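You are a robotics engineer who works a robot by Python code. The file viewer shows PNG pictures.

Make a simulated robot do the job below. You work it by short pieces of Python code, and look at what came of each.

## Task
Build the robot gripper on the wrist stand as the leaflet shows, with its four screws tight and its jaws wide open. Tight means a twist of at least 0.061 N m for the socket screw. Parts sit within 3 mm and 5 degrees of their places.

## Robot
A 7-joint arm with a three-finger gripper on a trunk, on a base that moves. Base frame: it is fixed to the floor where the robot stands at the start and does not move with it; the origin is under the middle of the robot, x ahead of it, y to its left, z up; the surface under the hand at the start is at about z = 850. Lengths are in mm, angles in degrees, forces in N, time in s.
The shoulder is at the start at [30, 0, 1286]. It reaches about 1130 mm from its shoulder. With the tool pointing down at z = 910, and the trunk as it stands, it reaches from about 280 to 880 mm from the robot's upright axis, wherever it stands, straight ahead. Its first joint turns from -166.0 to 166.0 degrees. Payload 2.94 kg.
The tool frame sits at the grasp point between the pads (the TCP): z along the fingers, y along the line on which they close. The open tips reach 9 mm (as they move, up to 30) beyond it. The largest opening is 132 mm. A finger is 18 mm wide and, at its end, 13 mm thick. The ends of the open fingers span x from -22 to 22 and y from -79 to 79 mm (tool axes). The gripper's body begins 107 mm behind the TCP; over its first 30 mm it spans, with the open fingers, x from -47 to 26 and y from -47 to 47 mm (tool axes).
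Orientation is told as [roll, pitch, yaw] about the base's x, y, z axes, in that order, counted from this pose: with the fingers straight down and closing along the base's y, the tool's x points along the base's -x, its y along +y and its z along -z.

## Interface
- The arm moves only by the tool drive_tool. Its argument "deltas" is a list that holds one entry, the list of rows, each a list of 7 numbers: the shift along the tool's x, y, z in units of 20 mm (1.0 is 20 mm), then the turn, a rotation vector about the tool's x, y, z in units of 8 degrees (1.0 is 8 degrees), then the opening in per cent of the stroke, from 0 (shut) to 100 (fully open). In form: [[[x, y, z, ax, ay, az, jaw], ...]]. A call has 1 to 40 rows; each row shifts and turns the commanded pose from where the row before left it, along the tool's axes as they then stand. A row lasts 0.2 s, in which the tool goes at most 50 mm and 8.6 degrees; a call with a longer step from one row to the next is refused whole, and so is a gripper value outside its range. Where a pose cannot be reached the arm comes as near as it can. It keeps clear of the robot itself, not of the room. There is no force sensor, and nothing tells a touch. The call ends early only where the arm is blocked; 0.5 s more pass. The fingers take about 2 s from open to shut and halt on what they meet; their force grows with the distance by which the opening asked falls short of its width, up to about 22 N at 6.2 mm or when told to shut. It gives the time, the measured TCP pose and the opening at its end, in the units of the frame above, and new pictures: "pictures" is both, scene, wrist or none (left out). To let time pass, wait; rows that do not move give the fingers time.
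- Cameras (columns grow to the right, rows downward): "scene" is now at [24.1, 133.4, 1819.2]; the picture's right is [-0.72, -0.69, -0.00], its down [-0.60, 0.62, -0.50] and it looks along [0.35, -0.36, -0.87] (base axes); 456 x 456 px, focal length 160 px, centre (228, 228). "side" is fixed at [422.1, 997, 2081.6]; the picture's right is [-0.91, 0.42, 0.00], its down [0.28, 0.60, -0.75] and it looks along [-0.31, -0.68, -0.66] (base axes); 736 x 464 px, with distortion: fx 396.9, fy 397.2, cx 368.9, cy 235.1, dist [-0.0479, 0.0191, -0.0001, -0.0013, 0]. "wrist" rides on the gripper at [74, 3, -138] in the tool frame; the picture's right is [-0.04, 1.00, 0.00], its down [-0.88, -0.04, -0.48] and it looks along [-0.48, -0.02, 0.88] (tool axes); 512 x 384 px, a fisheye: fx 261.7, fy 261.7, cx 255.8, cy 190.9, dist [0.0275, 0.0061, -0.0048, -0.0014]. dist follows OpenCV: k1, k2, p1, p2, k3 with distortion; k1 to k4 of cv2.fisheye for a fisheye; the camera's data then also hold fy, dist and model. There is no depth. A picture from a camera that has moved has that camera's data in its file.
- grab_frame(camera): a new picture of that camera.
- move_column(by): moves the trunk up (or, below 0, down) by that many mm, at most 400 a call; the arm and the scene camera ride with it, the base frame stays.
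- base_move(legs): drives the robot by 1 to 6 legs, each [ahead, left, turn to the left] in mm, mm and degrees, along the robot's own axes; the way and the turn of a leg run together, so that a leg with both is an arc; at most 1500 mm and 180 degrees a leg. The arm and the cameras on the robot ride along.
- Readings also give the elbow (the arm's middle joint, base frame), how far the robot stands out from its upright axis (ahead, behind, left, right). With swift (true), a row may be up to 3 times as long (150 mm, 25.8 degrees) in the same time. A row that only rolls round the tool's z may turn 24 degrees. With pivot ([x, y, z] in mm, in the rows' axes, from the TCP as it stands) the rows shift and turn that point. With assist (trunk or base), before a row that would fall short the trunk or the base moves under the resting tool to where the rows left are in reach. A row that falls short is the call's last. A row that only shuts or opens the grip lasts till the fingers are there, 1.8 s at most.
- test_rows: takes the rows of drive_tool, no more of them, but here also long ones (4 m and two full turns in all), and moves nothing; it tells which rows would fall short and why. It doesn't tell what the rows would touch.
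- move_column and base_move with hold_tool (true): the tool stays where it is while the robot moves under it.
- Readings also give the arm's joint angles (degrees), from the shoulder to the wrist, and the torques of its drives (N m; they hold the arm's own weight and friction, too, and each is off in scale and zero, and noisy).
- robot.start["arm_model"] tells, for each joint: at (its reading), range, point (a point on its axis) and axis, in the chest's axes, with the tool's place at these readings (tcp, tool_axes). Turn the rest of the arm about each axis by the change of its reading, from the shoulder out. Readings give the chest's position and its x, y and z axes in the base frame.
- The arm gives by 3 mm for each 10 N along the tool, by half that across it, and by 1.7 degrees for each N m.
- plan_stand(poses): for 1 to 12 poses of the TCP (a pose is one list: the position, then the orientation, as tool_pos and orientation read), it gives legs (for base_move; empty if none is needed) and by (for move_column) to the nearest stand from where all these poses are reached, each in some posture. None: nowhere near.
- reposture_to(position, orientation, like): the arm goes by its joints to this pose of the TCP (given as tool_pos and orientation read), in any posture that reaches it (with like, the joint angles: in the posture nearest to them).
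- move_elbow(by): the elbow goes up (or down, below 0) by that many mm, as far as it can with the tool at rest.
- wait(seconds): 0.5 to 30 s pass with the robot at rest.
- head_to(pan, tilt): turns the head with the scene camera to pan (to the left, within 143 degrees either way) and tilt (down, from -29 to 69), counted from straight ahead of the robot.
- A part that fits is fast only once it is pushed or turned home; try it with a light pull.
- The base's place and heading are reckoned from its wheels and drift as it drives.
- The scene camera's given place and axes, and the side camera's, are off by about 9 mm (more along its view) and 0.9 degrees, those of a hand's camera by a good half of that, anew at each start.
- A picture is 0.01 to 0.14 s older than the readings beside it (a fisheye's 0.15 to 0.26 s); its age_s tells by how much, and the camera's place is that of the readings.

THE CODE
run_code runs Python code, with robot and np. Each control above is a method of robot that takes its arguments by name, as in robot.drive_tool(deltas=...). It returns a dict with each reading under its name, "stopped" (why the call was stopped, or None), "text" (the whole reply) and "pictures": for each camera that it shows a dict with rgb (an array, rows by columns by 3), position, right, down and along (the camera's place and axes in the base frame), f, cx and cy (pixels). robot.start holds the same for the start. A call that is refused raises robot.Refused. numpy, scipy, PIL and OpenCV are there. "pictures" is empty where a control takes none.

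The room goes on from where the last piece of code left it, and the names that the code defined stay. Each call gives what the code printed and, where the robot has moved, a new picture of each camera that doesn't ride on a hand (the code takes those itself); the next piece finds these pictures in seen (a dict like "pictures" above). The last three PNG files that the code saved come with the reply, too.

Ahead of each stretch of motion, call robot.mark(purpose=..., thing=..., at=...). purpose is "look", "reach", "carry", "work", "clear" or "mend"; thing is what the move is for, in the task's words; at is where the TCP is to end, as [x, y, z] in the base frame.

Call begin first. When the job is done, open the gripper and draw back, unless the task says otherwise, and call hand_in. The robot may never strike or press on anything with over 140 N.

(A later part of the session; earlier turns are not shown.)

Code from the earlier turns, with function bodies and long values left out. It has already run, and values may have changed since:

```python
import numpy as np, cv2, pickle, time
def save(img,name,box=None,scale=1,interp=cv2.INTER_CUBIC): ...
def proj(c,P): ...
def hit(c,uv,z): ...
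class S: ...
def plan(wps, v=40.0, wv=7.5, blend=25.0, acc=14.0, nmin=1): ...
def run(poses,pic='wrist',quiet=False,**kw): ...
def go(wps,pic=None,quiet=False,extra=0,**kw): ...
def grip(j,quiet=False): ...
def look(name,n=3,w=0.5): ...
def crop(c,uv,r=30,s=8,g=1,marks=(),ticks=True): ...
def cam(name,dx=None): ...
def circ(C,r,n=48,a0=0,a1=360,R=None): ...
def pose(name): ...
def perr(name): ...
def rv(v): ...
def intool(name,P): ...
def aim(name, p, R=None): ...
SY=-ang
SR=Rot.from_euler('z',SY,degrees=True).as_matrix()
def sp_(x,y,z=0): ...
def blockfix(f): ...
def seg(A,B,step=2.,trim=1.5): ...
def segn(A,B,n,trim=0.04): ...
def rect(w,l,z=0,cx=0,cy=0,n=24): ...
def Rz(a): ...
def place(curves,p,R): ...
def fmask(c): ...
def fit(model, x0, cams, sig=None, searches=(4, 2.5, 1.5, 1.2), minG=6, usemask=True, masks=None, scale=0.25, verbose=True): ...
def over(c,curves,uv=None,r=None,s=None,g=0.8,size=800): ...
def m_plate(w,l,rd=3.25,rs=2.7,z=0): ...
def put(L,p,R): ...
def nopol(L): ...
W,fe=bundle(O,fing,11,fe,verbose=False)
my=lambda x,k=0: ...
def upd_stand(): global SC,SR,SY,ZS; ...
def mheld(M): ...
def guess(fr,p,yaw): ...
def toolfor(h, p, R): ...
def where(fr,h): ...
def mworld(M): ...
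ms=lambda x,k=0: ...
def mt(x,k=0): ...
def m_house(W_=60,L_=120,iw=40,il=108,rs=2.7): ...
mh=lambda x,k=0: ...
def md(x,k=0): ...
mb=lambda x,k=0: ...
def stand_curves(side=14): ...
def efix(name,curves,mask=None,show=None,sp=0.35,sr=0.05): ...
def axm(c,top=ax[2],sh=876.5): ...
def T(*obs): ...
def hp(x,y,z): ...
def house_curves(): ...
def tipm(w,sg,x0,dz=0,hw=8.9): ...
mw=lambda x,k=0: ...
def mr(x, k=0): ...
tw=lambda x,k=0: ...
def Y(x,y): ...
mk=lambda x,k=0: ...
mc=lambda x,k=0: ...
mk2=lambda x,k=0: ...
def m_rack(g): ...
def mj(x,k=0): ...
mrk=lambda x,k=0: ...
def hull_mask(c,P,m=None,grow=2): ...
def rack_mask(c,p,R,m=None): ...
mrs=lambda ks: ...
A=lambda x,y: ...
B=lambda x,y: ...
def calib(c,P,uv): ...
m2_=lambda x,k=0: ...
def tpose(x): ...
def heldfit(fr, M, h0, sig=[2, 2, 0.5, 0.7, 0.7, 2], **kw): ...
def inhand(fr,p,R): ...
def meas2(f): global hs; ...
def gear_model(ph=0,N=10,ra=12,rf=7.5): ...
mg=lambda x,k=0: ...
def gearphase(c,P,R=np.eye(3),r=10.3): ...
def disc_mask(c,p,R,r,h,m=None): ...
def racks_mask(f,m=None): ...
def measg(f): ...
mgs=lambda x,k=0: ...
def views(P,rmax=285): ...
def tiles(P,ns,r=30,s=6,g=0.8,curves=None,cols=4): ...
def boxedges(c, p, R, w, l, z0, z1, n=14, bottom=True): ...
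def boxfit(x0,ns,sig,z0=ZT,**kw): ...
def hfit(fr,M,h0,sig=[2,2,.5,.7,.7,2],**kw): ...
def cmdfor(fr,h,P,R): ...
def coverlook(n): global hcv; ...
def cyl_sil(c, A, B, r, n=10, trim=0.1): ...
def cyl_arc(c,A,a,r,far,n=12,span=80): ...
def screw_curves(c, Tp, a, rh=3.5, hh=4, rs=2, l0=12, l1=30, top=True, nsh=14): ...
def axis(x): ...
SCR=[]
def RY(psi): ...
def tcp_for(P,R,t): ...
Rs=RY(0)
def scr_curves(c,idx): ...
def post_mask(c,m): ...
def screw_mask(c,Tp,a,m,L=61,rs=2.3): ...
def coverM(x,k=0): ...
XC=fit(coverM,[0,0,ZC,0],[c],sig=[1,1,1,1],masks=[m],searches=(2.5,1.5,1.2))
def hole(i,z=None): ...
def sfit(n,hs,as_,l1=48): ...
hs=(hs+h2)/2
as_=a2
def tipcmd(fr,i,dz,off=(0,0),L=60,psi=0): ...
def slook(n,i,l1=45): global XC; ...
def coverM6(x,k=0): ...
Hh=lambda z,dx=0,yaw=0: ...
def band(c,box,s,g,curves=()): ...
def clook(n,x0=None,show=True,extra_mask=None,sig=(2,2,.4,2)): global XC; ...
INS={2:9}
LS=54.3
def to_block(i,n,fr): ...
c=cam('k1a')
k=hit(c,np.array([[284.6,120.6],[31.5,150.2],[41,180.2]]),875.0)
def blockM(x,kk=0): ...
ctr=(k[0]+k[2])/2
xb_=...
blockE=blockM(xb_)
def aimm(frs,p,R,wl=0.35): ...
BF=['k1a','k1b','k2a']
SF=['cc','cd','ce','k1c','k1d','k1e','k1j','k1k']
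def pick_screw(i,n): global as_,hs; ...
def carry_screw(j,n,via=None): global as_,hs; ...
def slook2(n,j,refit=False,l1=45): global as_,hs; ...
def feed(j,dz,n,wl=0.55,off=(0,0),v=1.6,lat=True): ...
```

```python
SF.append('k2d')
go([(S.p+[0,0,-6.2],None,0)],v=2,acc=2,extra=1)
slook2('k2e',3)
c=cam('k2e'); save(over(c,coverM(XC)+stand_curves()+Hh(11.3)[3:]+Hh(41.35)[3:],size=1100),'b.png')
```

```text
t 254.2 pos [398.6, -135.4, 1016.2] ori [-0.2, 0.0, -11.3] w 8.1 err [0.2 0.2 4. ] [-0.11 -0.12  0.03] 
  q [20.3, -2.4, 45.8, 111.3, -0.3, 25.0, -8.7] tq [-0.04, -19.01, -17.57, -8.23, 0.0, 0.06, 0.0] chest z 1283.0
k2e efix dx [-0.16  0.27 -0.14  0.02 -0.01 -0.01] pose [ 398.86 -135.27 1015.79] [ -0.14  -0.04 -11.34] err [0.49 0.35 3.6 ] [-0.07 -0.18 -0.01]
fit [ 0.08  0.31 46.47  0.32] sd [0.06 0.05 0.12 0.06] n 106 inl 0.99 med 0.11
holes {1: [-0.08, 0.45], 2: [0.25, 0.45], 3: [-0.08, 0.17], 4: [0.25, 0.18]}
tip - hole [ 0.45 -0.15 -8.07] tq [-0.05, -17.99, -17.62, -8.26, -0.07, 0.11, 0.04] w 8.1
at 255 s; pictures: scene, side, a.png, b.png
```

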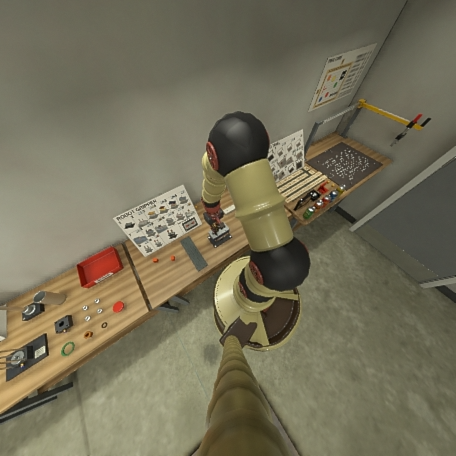

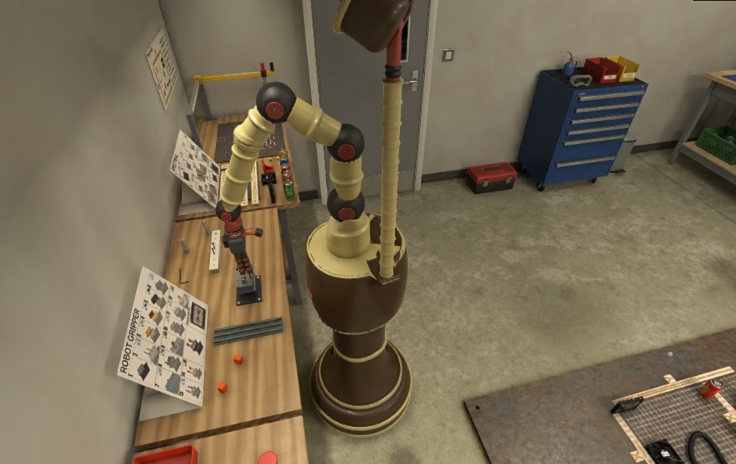

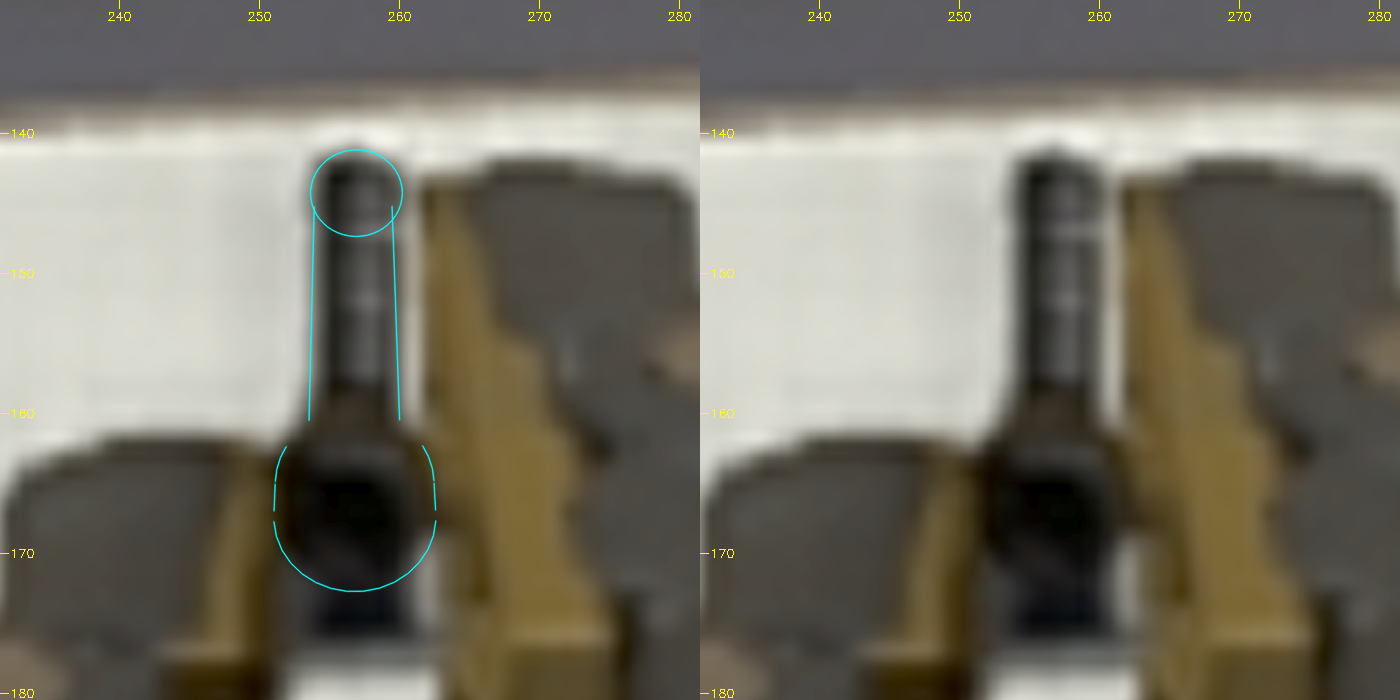

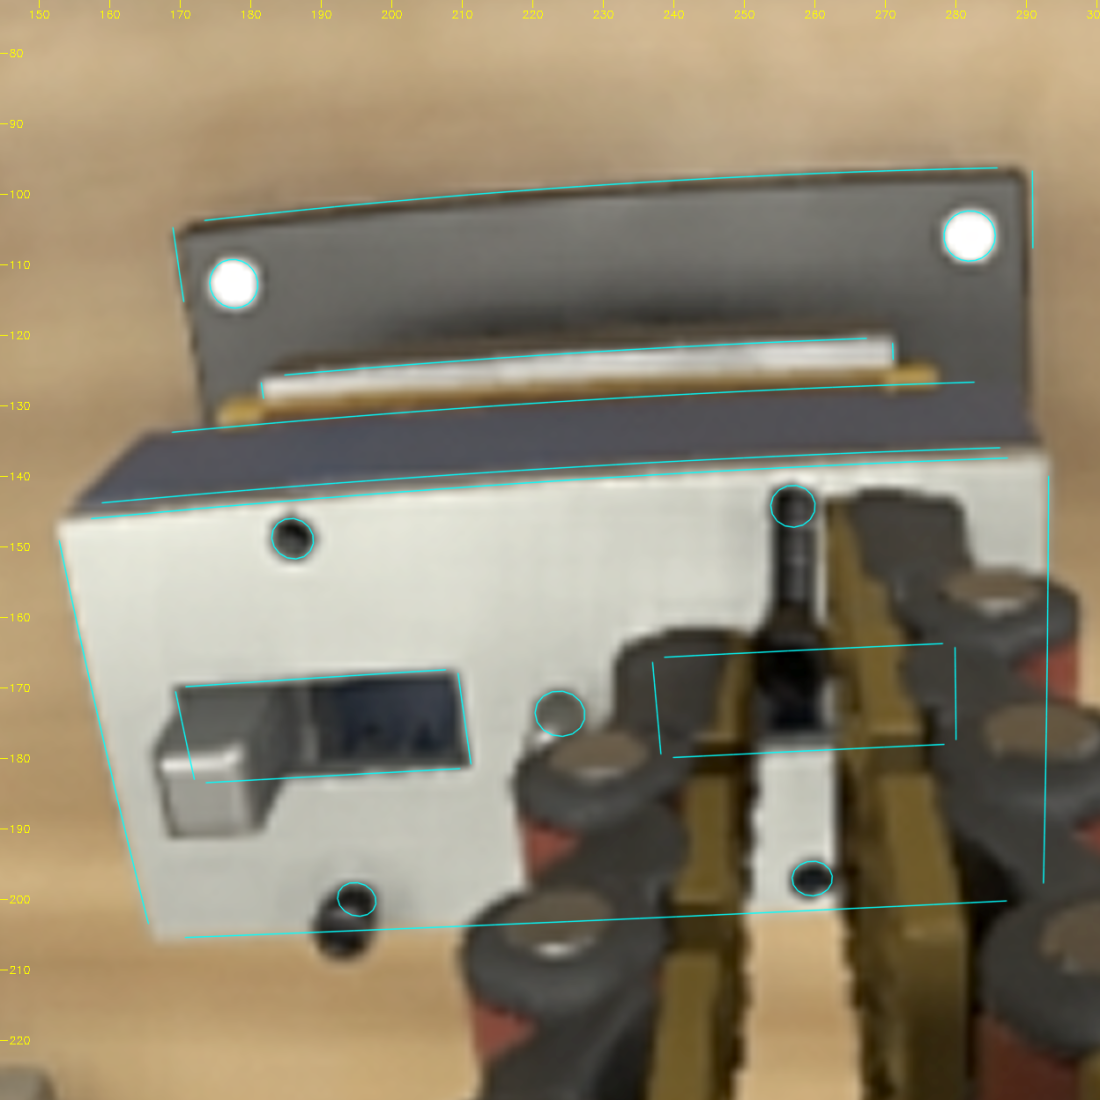

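```python
SF.append('k2e')
def head_h(n,j,h0=8.,show=None):
    # height of a screw head's top above the cover, assuming it stands on its hole's axis
    c=cam(n); best=[]
    def M(x,k):
        Tp=hole(j,46.45+x[0])+SR@np.array([x[1],x[2],0]); return screw_curves(c,Tp,axis([0,0]),3.84,4.1,2.28)[2:5]
    x=fit(M,[h0,0,0],[c],sig=[10,.15,.5],usemask=False,searches=(3,1.5,1.2),minG=4,verbose=False)
    if show: save(crop(c,proj(c,hole(j,50)),25,14,0.6,[proj(c,q) for q in M(x,0)]+[proj(c,circ(hole(j),2.7))]),show)
    return x
def drop(j,n,dz):
    go([(S.p+SR@np.array([-0.2,0,dz]),None,0)],v=6,acc=3,quiet=False)
    grip(14,quiet=True); INS[j]=9
    clook(n,show=False,sig=(1,1,.15,1)); print('head',head_h(n,j,show='a.png')); SF.append(n)
drop(3,'k2f',-16.5)
print('screw 2',head_h('k1k',2),head_h('k2e',2),head_h('k2f',2,show='b.png'))
```

```text
t 255.8 pos [399.4, -135.1, 998.8] ori [-0.2, -0.1, -11.3] w 8.1 err [1.2 0.5 3.1] [-0.13 -0.22  0.03] 
  q [20.4, -0.7, 47.0, 110.5, -0.2, 22.9, -8.9] tq [0.62, -18.66, -17.22, -7.32, -0.04, -0.15, -0.07] chest z 1283.0
k2f efix dx [-0.31 -0.01  0.18 -0.01  0.01  0.01] pose [ 398.89 -135.58  998.43] [ -0.17   0.02 -11.4 ] err [0.72 0.   2.74] [-0.08 -0.11 -0.06]
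fit [ 0.    0.6  46.5   0.17] sd [0.07 0.06 0.12 0.06] n 93 inl 1.00 med 0.12
holes {1: [-0.09, 0.68], 2: [0.09, 0.68], 3: [-0.09, 0.53], 4: [0.09, 0.53]}
head [ 9.05  0.03 -0.44]
screw 2 [ 8.22 -0.01 -0.57] [ 8.82 -0.02 -0.46] [ 8.13 -0.03 -0.43]
at 257 s; pictures: scene, side, a.png, b.png
```

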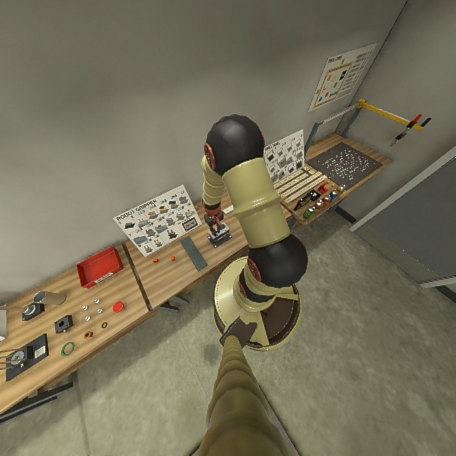

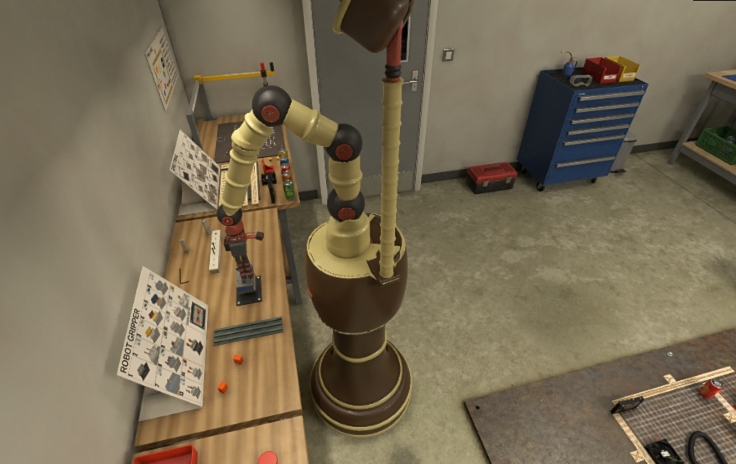

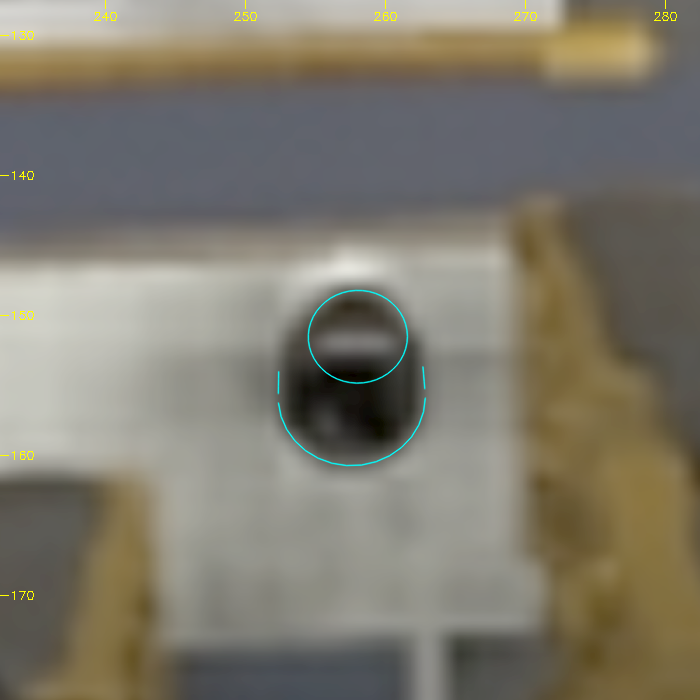

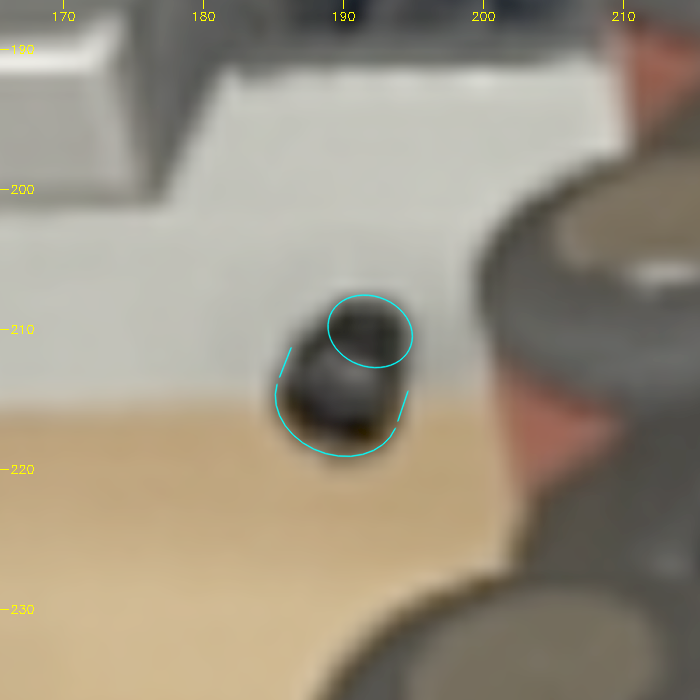

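```python
def to_block(i,n):
    pt=tcp_for(SCR[i][:3]+[0,0,10],Rs,[6.5,0,22.1]); p,R=aimm(BF,pt,Rs,0)
    robot.mark(purpose='reach',thing='socket screw',at=[float(round(a)) for a in pt-[0,0,10]])
    up=np.array([S.p[0]+3,S.p[1]-6,1016]); mid=np.r_[sp_(60,-90,0)[:2],1016]
    go([(up,None,14),(mid,R,14),(p+[-6,14,42],R,14),(p,R,14)],v=42,acc=14,blend=35,extra=1,quiet=True)
    look(n); c=cam(n); efix(n,scr_curves(c,range(i+1))+blockE,fmask(c),show='c.png'); t=intool(n,SCR[i][:3]); print(t); BF.append(n)
    x=fit(lambda x,k:screw_curves(cam(n),SCR[i][:3]+[x[0],x[1],0],axis([0,0]),3.84,4.1,2.28),[0,0],[cam(n)],sig=[1,1],searches=(2,1.2))
    return np.abs(x).max()<0.8 and abs(t[0]-6.5)<3 and abs(t[1])<3
if to_block(1,'k3a') and pick_screw(1,'k3b'): carry_screw(1,'k3c')
```

```text
k3a efix dx [-0.91  1.55  0.11  0.02  0.03 -0.  ] pose [ 507.99 -423.78  941.32] [ -0.04   0.1  -11.39] err [-1.32 -0.89  2.39] [ 0.26  0.1  -0.17]
[ 5.72  1.5  31.18]
fit [-0.11 -0.03] sd [0.07 0.03] n 60 inl 0.95 med 0.08
t 263.1 pos [510.3, -423.7, 931.0] ori [-0.3, -0.4, -11.3] w 7.7 err [ 0.5 -1.4  2. ] [-0.1  -0.29 -0.06] 
  q [41.5, 33.9, 36.0, 72.8, -0.1, 36.4, -30.0] tq [0.15, -34.6, -22.35, -10.99, -0.08, -0.04, 0.06] chest z 1283.8
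k3b efix dx [-0.94  0.2   0.17 -0.01  0.03 -0.03] pose [ 509.71 -423.07  931.43] [ -0.27  -0.36 -11.36] err [-0.08 -0.81  2.46] [-0.06 -0.25 -0.11]
hs [ 7.46  0.56 21.23]
k3c efix dx [ 0.04 -0.34  0.14 -0.02  0.    0.02] pose [ 449.52 -145.35 1026.49] [  0.13   0.08 -11.43] err [ 0.35 -0.83  2.92] [ 0.24 -0.1  -0.12]
fit [-0.31  0.45 46.38  0.17] sd [0.04 0.03 0.1  0.05] n 143 inl 1.00 med 0.10
holes {1: [-0.4, 0.53], 2: [-0.22, 0.53], 3: [-0.4, 0.38], 4: [-0.22, 0.38]}
fit [0.05 0.18 1.09] sd [0.07 0.07 0.15] n 56 inl 0.98 med 0.16
hs [ 7.46 -0.3  21.23] [ 7.5  -0.12 21.23] [0.01 0.02 1.  ]
tip - hole [0.57 0.58 3.  ] tq [-0.11, -20.44, -18.28, -9.59, -0.03, -0.09, -0.03] w 7.7
at 269 s; pictures: scene, side, c.png, b.png, a.png
```

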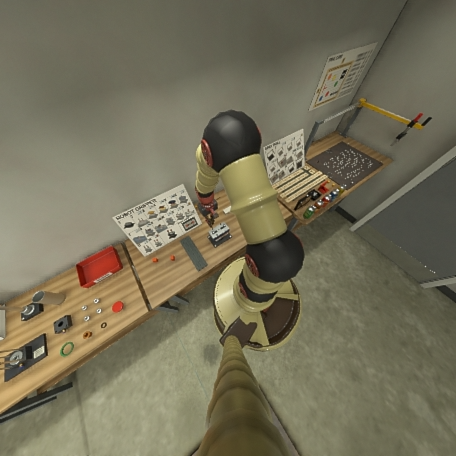

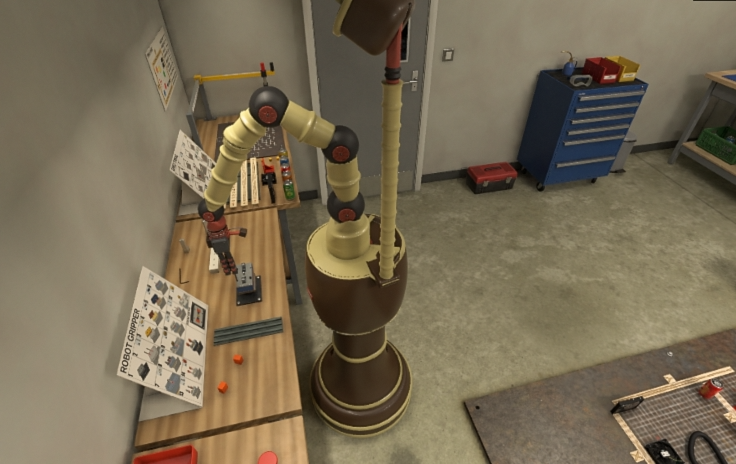

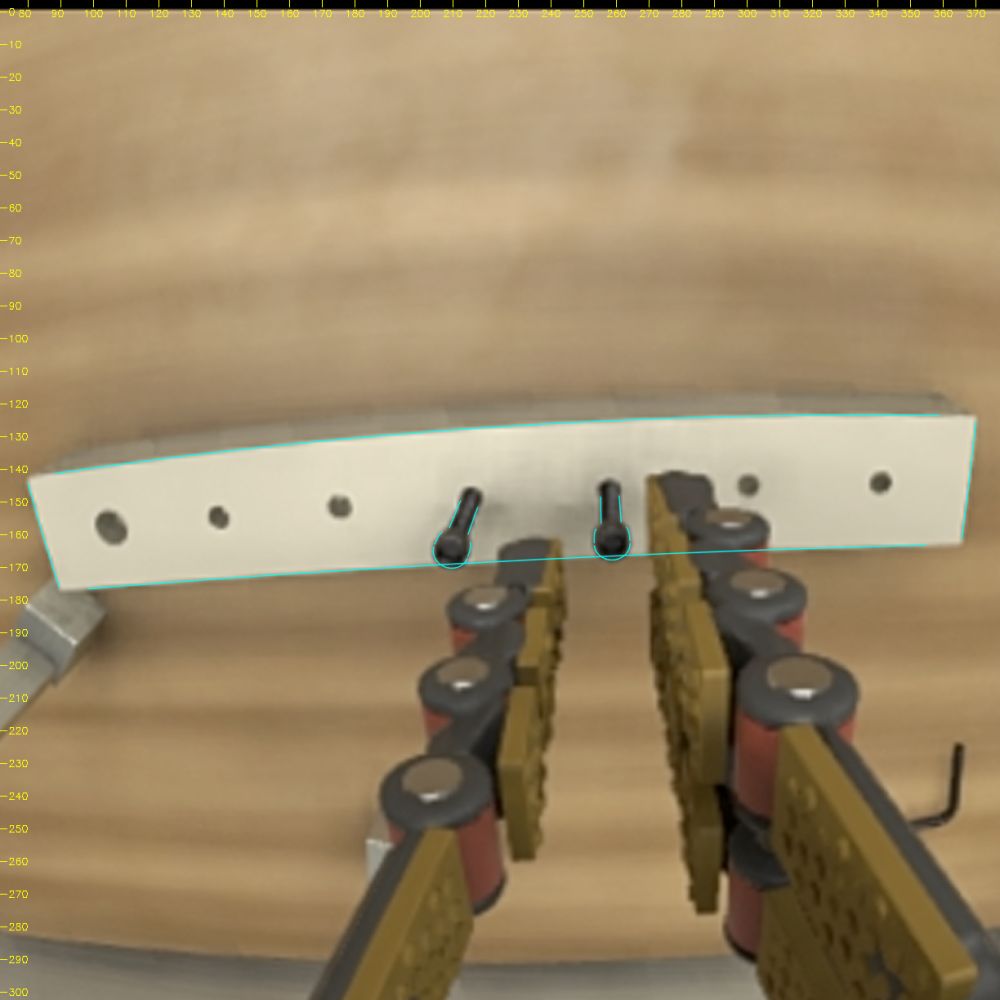

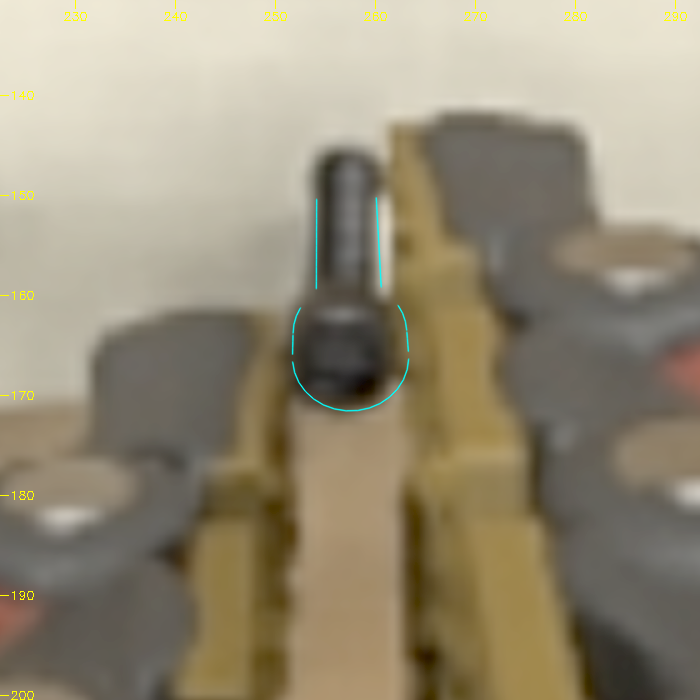

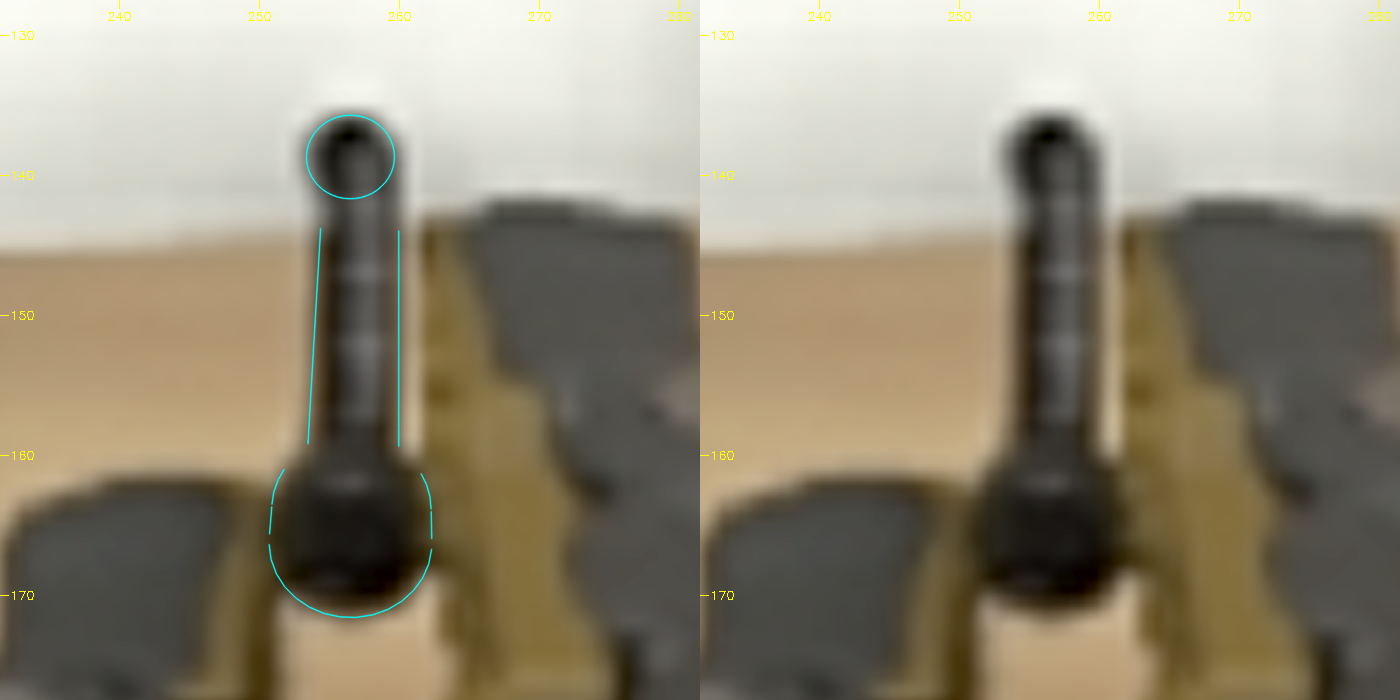

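```python
def upright(R,a):
    d=R@a/np.linalg.norm(a); return rv(np.degrees(np.cross(d,[0,0,-1.])))@R
def feed(j,dz,n,wl=0.55,off=(0,0),v=1.6,lat=True):
    Rt=upright(Rs,as_)
    p,R=aimm(SF,tcp_for(hole(j)+SR@np.array([off[0],off[1],dz]),Rt,hs+LS*as_),Rt,wl)
    w=[(np.r_[p[:2],S.p[2]-0.5],R,0)] if lat else []
    go(w+[(p,R,0)],v=v,acc=v,blend=0.3,extra=1)
    slook2(n,j); SF.append(n)
feed(1,-3,'k3d',wl=0.65,off=(0.1,-0.1))
```

```text
t 270.1 pos [448.6, -144.2, 1021.0] ori [-1.4, -0.4, -11.3] w 7.7 err [ 0.1 -0.8  3.4] [ 0.14 -0.15  0.01] 
  q [18.5, 1.9, 43.6, 104.9, -2.4, 28.8, -5.0] tq [-0.9, -20.33, -18.73, -9.37, -0.16, -0.06, 0.06] chest z 1278.2
k3d efix dx [ 0.7   0.05  0.07  0.01 -0.04 -0.01] pose [ 448.88 -143.79 1020.75] [ -1.32  -0.46 -11.37] err [ 0.43 -0.39  3.15] [ 0.2  -0.22 -0.06]
fit [-0.35  0.57 46.3   0.35] sd [0.04 0.04 0.09 0.05] n 145 inl 0.98 med 0.13
holes {1: [-0.54, 0.72], 2: [-0.17, 0.72], 3: [-0.54, 0.41], 4: [-0.17, 0.41]}
tip - hole [ 0.48 -0.13 -2.73] tq [-0.09, -20.58, -18.92, -9.37, -0.05, -0.09, -0.07] w 7.7
at 271 s; pictures: scene, side, a.png
```

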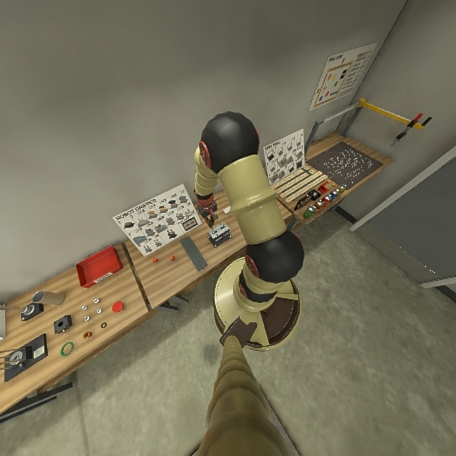

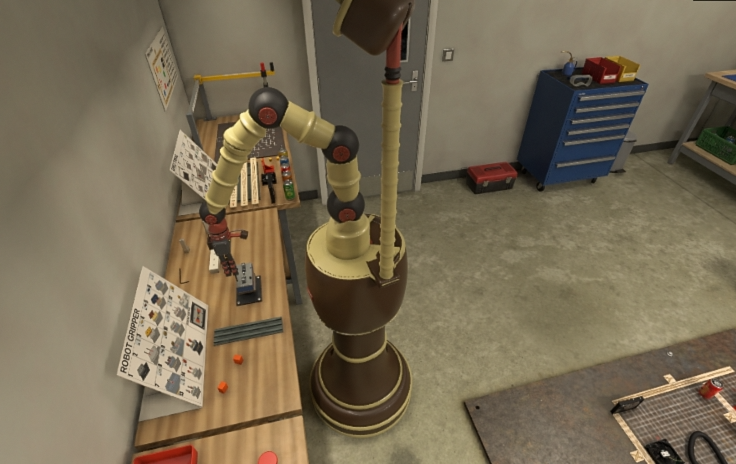

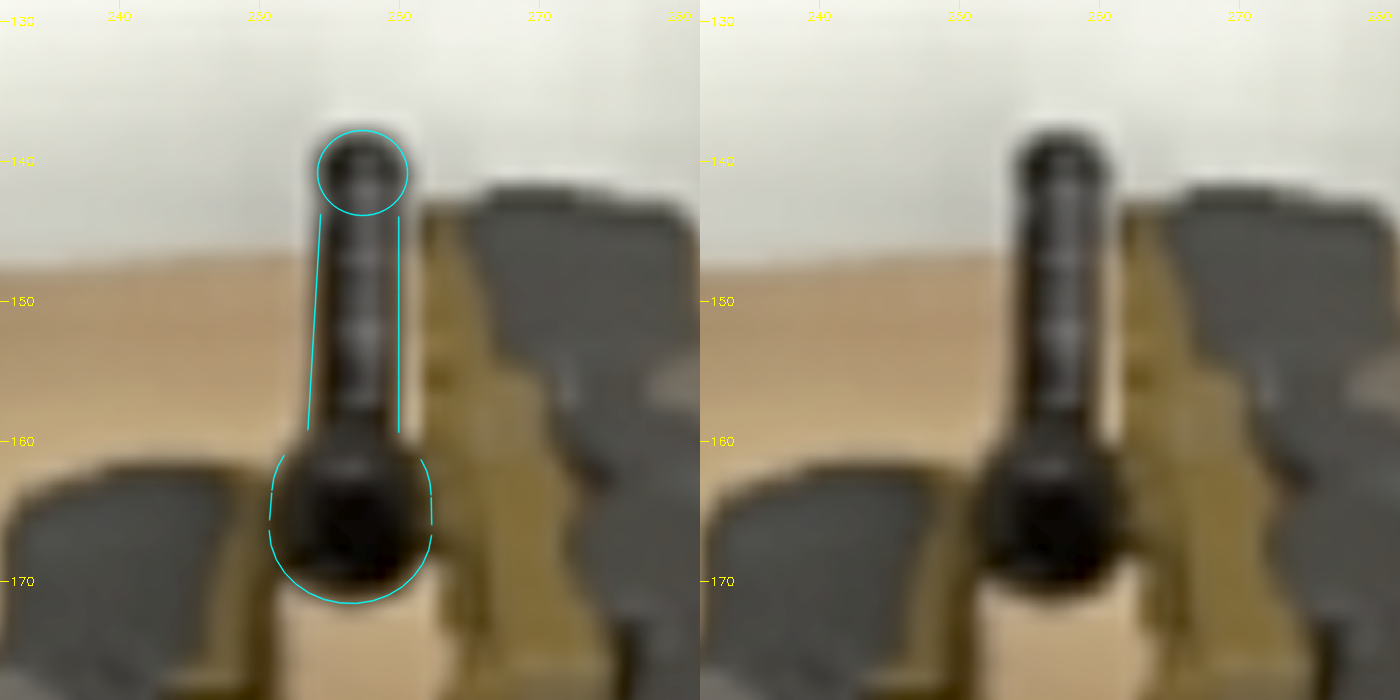

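```python
def feed2(j,n,dxy=(0,0)):
    go([(S.p+SR@np.array([dxy[0],dxy[1],-6.5]),None,0)],v=2,acc=2,extra=1)
    slook2(n,j); ez=perr(n)[0][2]; SF.append(n); P,R_=pose(n); dz=(P+R_@(hs+LS*as_)-hole(j))[2]
    return ez<4.4 and dz<-7.3 and S.w>7
if feed2(1,'k3e',(-0.15,-0.15)): drop(1,'k3f',-16)
```

```text
t 271.7 pos [447.6, -144.7, 1016.2] ori [-1.4, -0.4, -11.3] w 7.7 err [-0.7 -1.2  5.1] [ 0.14 -0.15  0.01] 
  q [18.4, 2.3, 44.0, 104.8, -2.4, 28.2, -5.0] tq [0.41, -21.25, -18.69, -9.06, -0.03, -0.21, 0.0] chest z 1278.2
k3e efix dx [ 0.68  0.53 -0.08  0.03 -0.04 -0.01] pose [ 448.61 -144.06 1016.12] [ -1.24  -0.41 -11.41] err [ 0.33 -0.54  5.02] [ 0.29 -0.19 -0.1 ]
fit [-0.26  0.25 46.51  0.23] sd [0.04 0.03 0.09 0.06] n 141 inl 1.00 med 0.11
holes {1: [-0.38, 0.35], 2: [-0.14, 0.35], 3: [-0.38, 0.15], 4: [-0.14, 0.15]}
tip - hole [ 0.05  0.03 -7.57] tq [-0.01, -20.39, -18.91, -8.54, -0.11, -0.05, -0.08] w 7.7
at 272 s; pictures: scene, side, a.png
```

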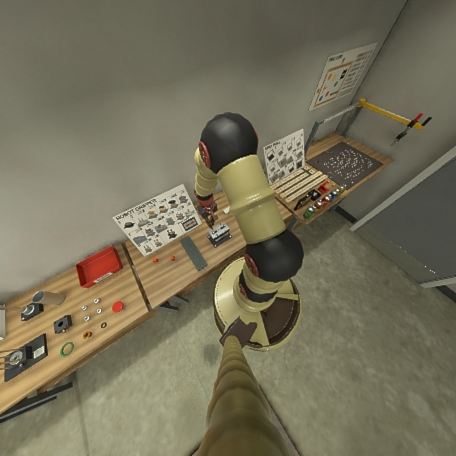

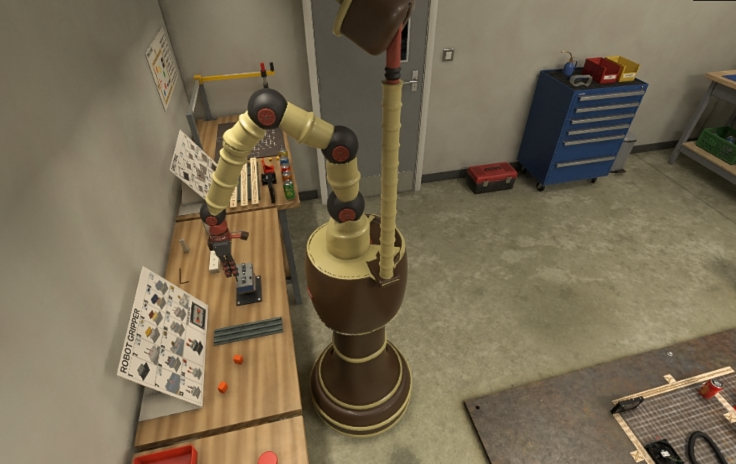

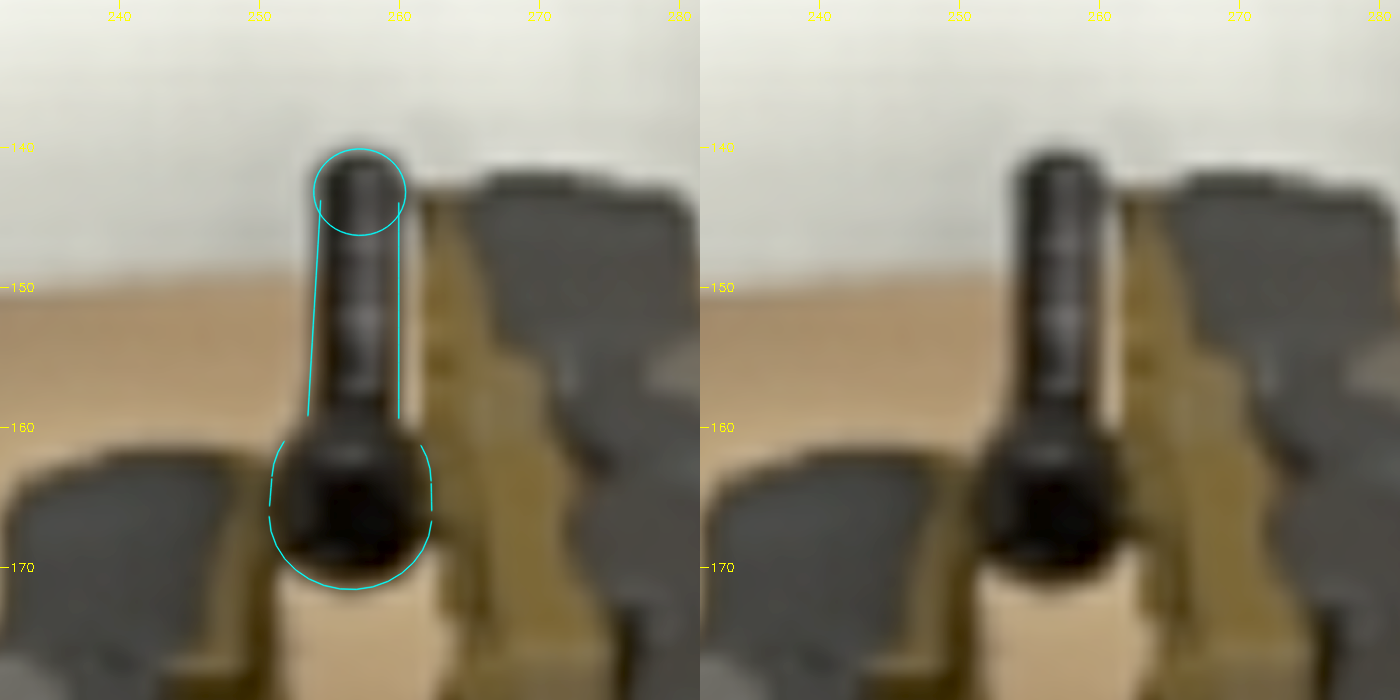

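```python
drop(1,'k3f',-15)
h=head_h('k3f',1)
if 6<h[0]<11:
    if to_block(0,'k4a') and pick_screw(0,'k4b'): carry_screw(4,'k4c')
```

```text
t 273.5 pos [447.7, -144.1, 998.9] ori [-1.4, -0.4, -11.3] w 7.7 err [-0.4 -0.6  2.8] [ 0.14 -0.15  0.01] 
  q [18.4, 3.8, 44.9, 104.1, -2.6, 26.4, -4.8] tq [0.38, -21.35, -18.04, -8.06, -0.09, -0.16, -0.05] chest z 1278.2
k3f efix dx [ 0.3   0.31  0.16  0.02 -0.01 -0.  ] pose [ 448.49 -143.79 1000.05] [ -1.32  -0.43 -11.38] err [ 0.41 -0.32  3.95] [ 0.21 -0.19 -0.07]
fit [-0.33  0.42 46.28  0.18] sd [0.03 0.03 0.09 0.05] n 139 inl 0.99 med 0.13
holes {1: [-0.43, 0.5], 2: [-0.24, 0.5], 3: [-0.43, 0.34], 4: [-0.24, 0.34]}
head [ 8.77  0.02 -0.35]
k4a efix dx [-0.57 -0.33  0.62  0.    0.02 -0.03] pose [ 503.18 -458.1   940.08] [  0.03  -0.16 -11.17] err [ 0.6  -1.39  0.93] [ 0.21 -0.19  0.08]
[ 7.88  1.17 29.98]
fit [-0.13  0.04] sd [0.07 0.04] n 60 inl 0.83 med 0.10
t 280.5 pos [502.9, -457.1, 932.8] ori [-0.1, -0.1, -11.5] w 7.8 err [ 0.8 -1.   3.1] [ 0.1  -0.18 -0.13] 
  q [44.2, 36.6, 34.4, 70.0, 0.2, 38.7, -32.8] tq [-0.91, -36.54, -22.23, -10.7, -0.04, -0.15, 0.03] chest z 1285.3
k4b efix dx [-0.7   0.85  0.43  0.05  0.01 -0.02] pose [ 501.94 -456.4   932.45] [  0.04  -0.09 -11.54] err [-0.18 -0.3   2.77] [ 0.23 -0.19 -0.18]
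hs [ 6.28 -0.3  22.36]
k4c efix dx [ 0.14  0.31  0.08  0.02 -0.01  0.  ] pose [ 386.16 -192.32 1028.51] [ -0.    -0.14 -11.55] err [-0.1   0.58  4.21] [ 0.1  -0.29 -0.23]
fit [-0.03  0.32 46.49  0.13] sd [0.07 0.05 0.11 0.08] n 68 inl 1.00 med 0.12
holes {1: [-0.1, 0.38], 2: [0.03, 0.38], 3: [-0.1, 0.27], 4: [0.03, 0.27]}
fit [-0.25  0.13  0.06] sd [0.1  0.09 0.17] n 54 inl 0.87 med 0.09
hs [ 6.28 -0.3  22.36] [ 6.03 -0.17 22.36] [0. 0. 1.]
tip - hole [-0.39  0.78  3.76] tq [-0.32, -18.42, -17.68, -8.63, -0.07, 0.01, 0.04] w 7.8
at 286 s; pictures: scene, side, c.png, b.png, a.png
```

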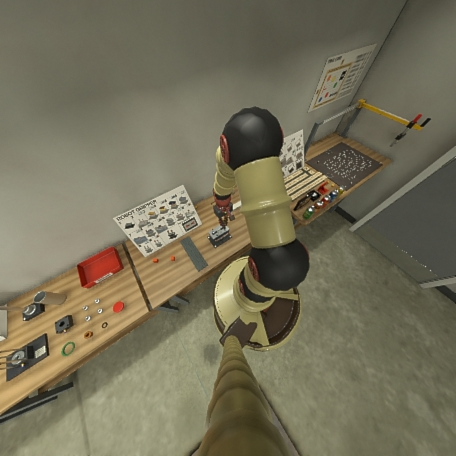

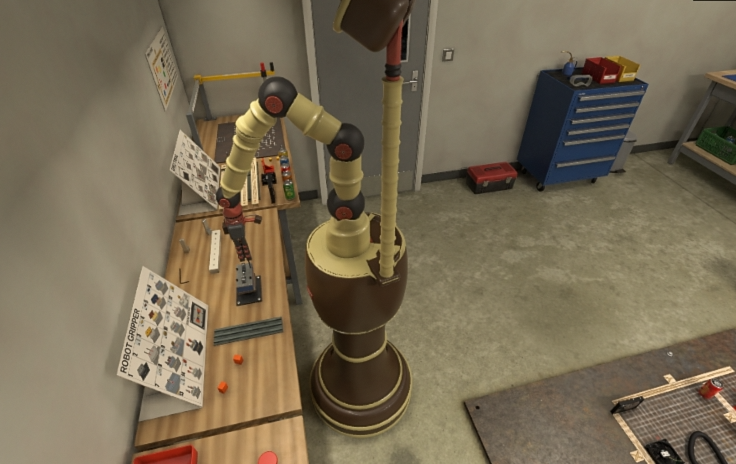

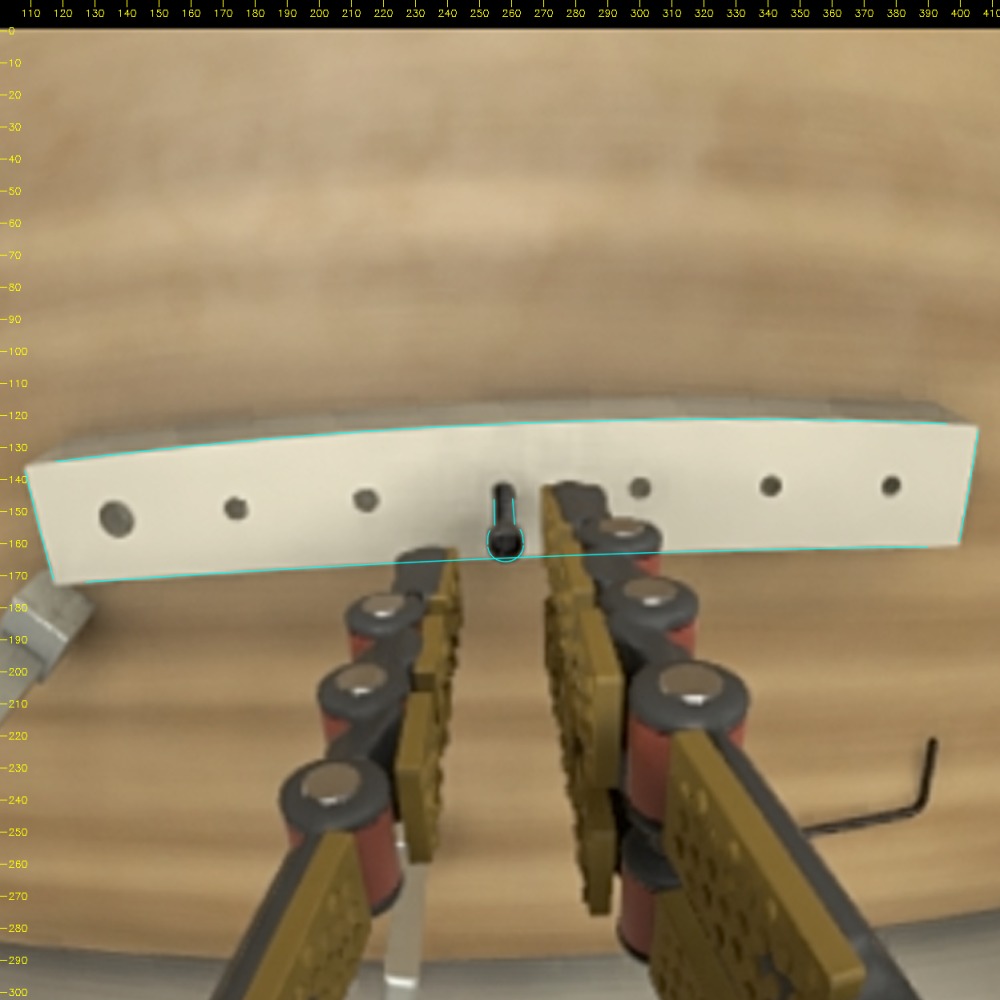

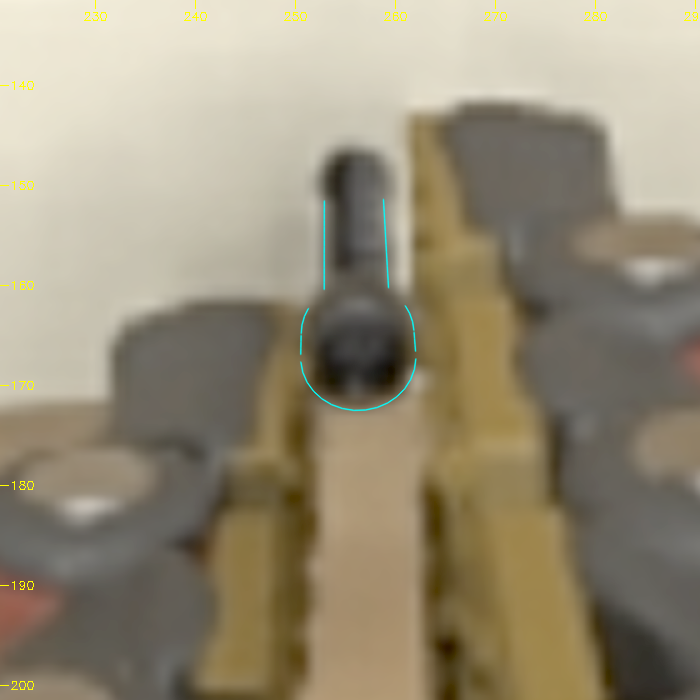

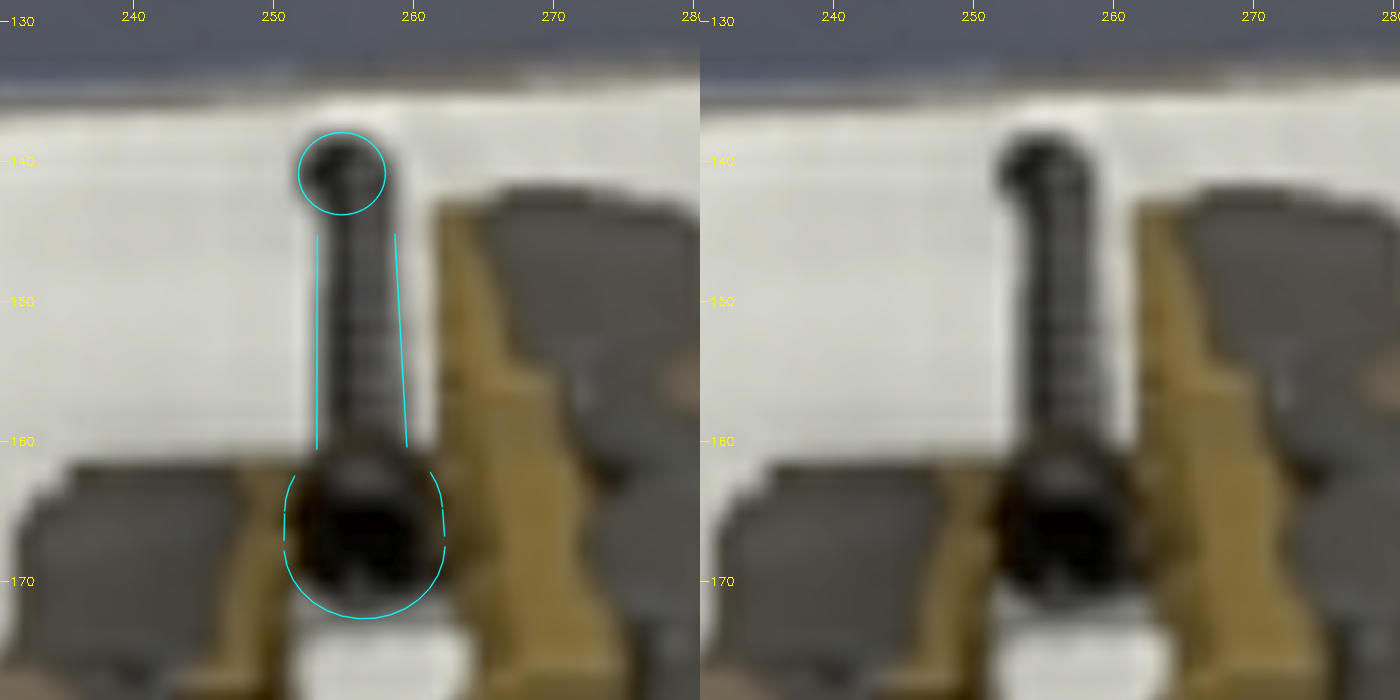

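```python
feed(4,-3,'k4d',wl=0.65,off=(0,-0.1),v=2)
```

```text
t 287.1 pos [387.0, -194.7, 1021.6] ori [-0.1, -0.1, -11.5] w 7.8 err [ 0.6 -1.1  3.7] [ 0.04 -0.25 -0.26] 
  q [28.8, -1.4, 45.1, 109.6, 0.2, 26.4, -17.4] tq [-0.29, -19.37, -17.51, -8.25, 0.11, -0.09, 0.12] chest z 1285.8
k4d efix dx [ 0.09  0.3   0.06  0.02 -0.01 -0.  ] pose [ 386.9  -193.68 1021.71] [  0.02  -0.08 -11.52] err [ 0.47 -0.05  3.84] [ 0.16 -0.25 -0.27]
fit [ 0.02  0.37 46.34  0.11] sd [0.06 0.06 0.11 0.08] n 71 inl 1.00 med 0.13
holes {1: [-0.04, 0.42], 2: [0.08, 0.42], 3: [-0.04, 0.32], 4: [0.08, 0.32]}
tip - hole [ 0.49 -0.42 -2.9 ] tq [0.31, -18.3, -17.91, -8.92, -0.07, -0.02, 0.12] w 7.8
at 288 s; pictures: scene, side, a.png
```

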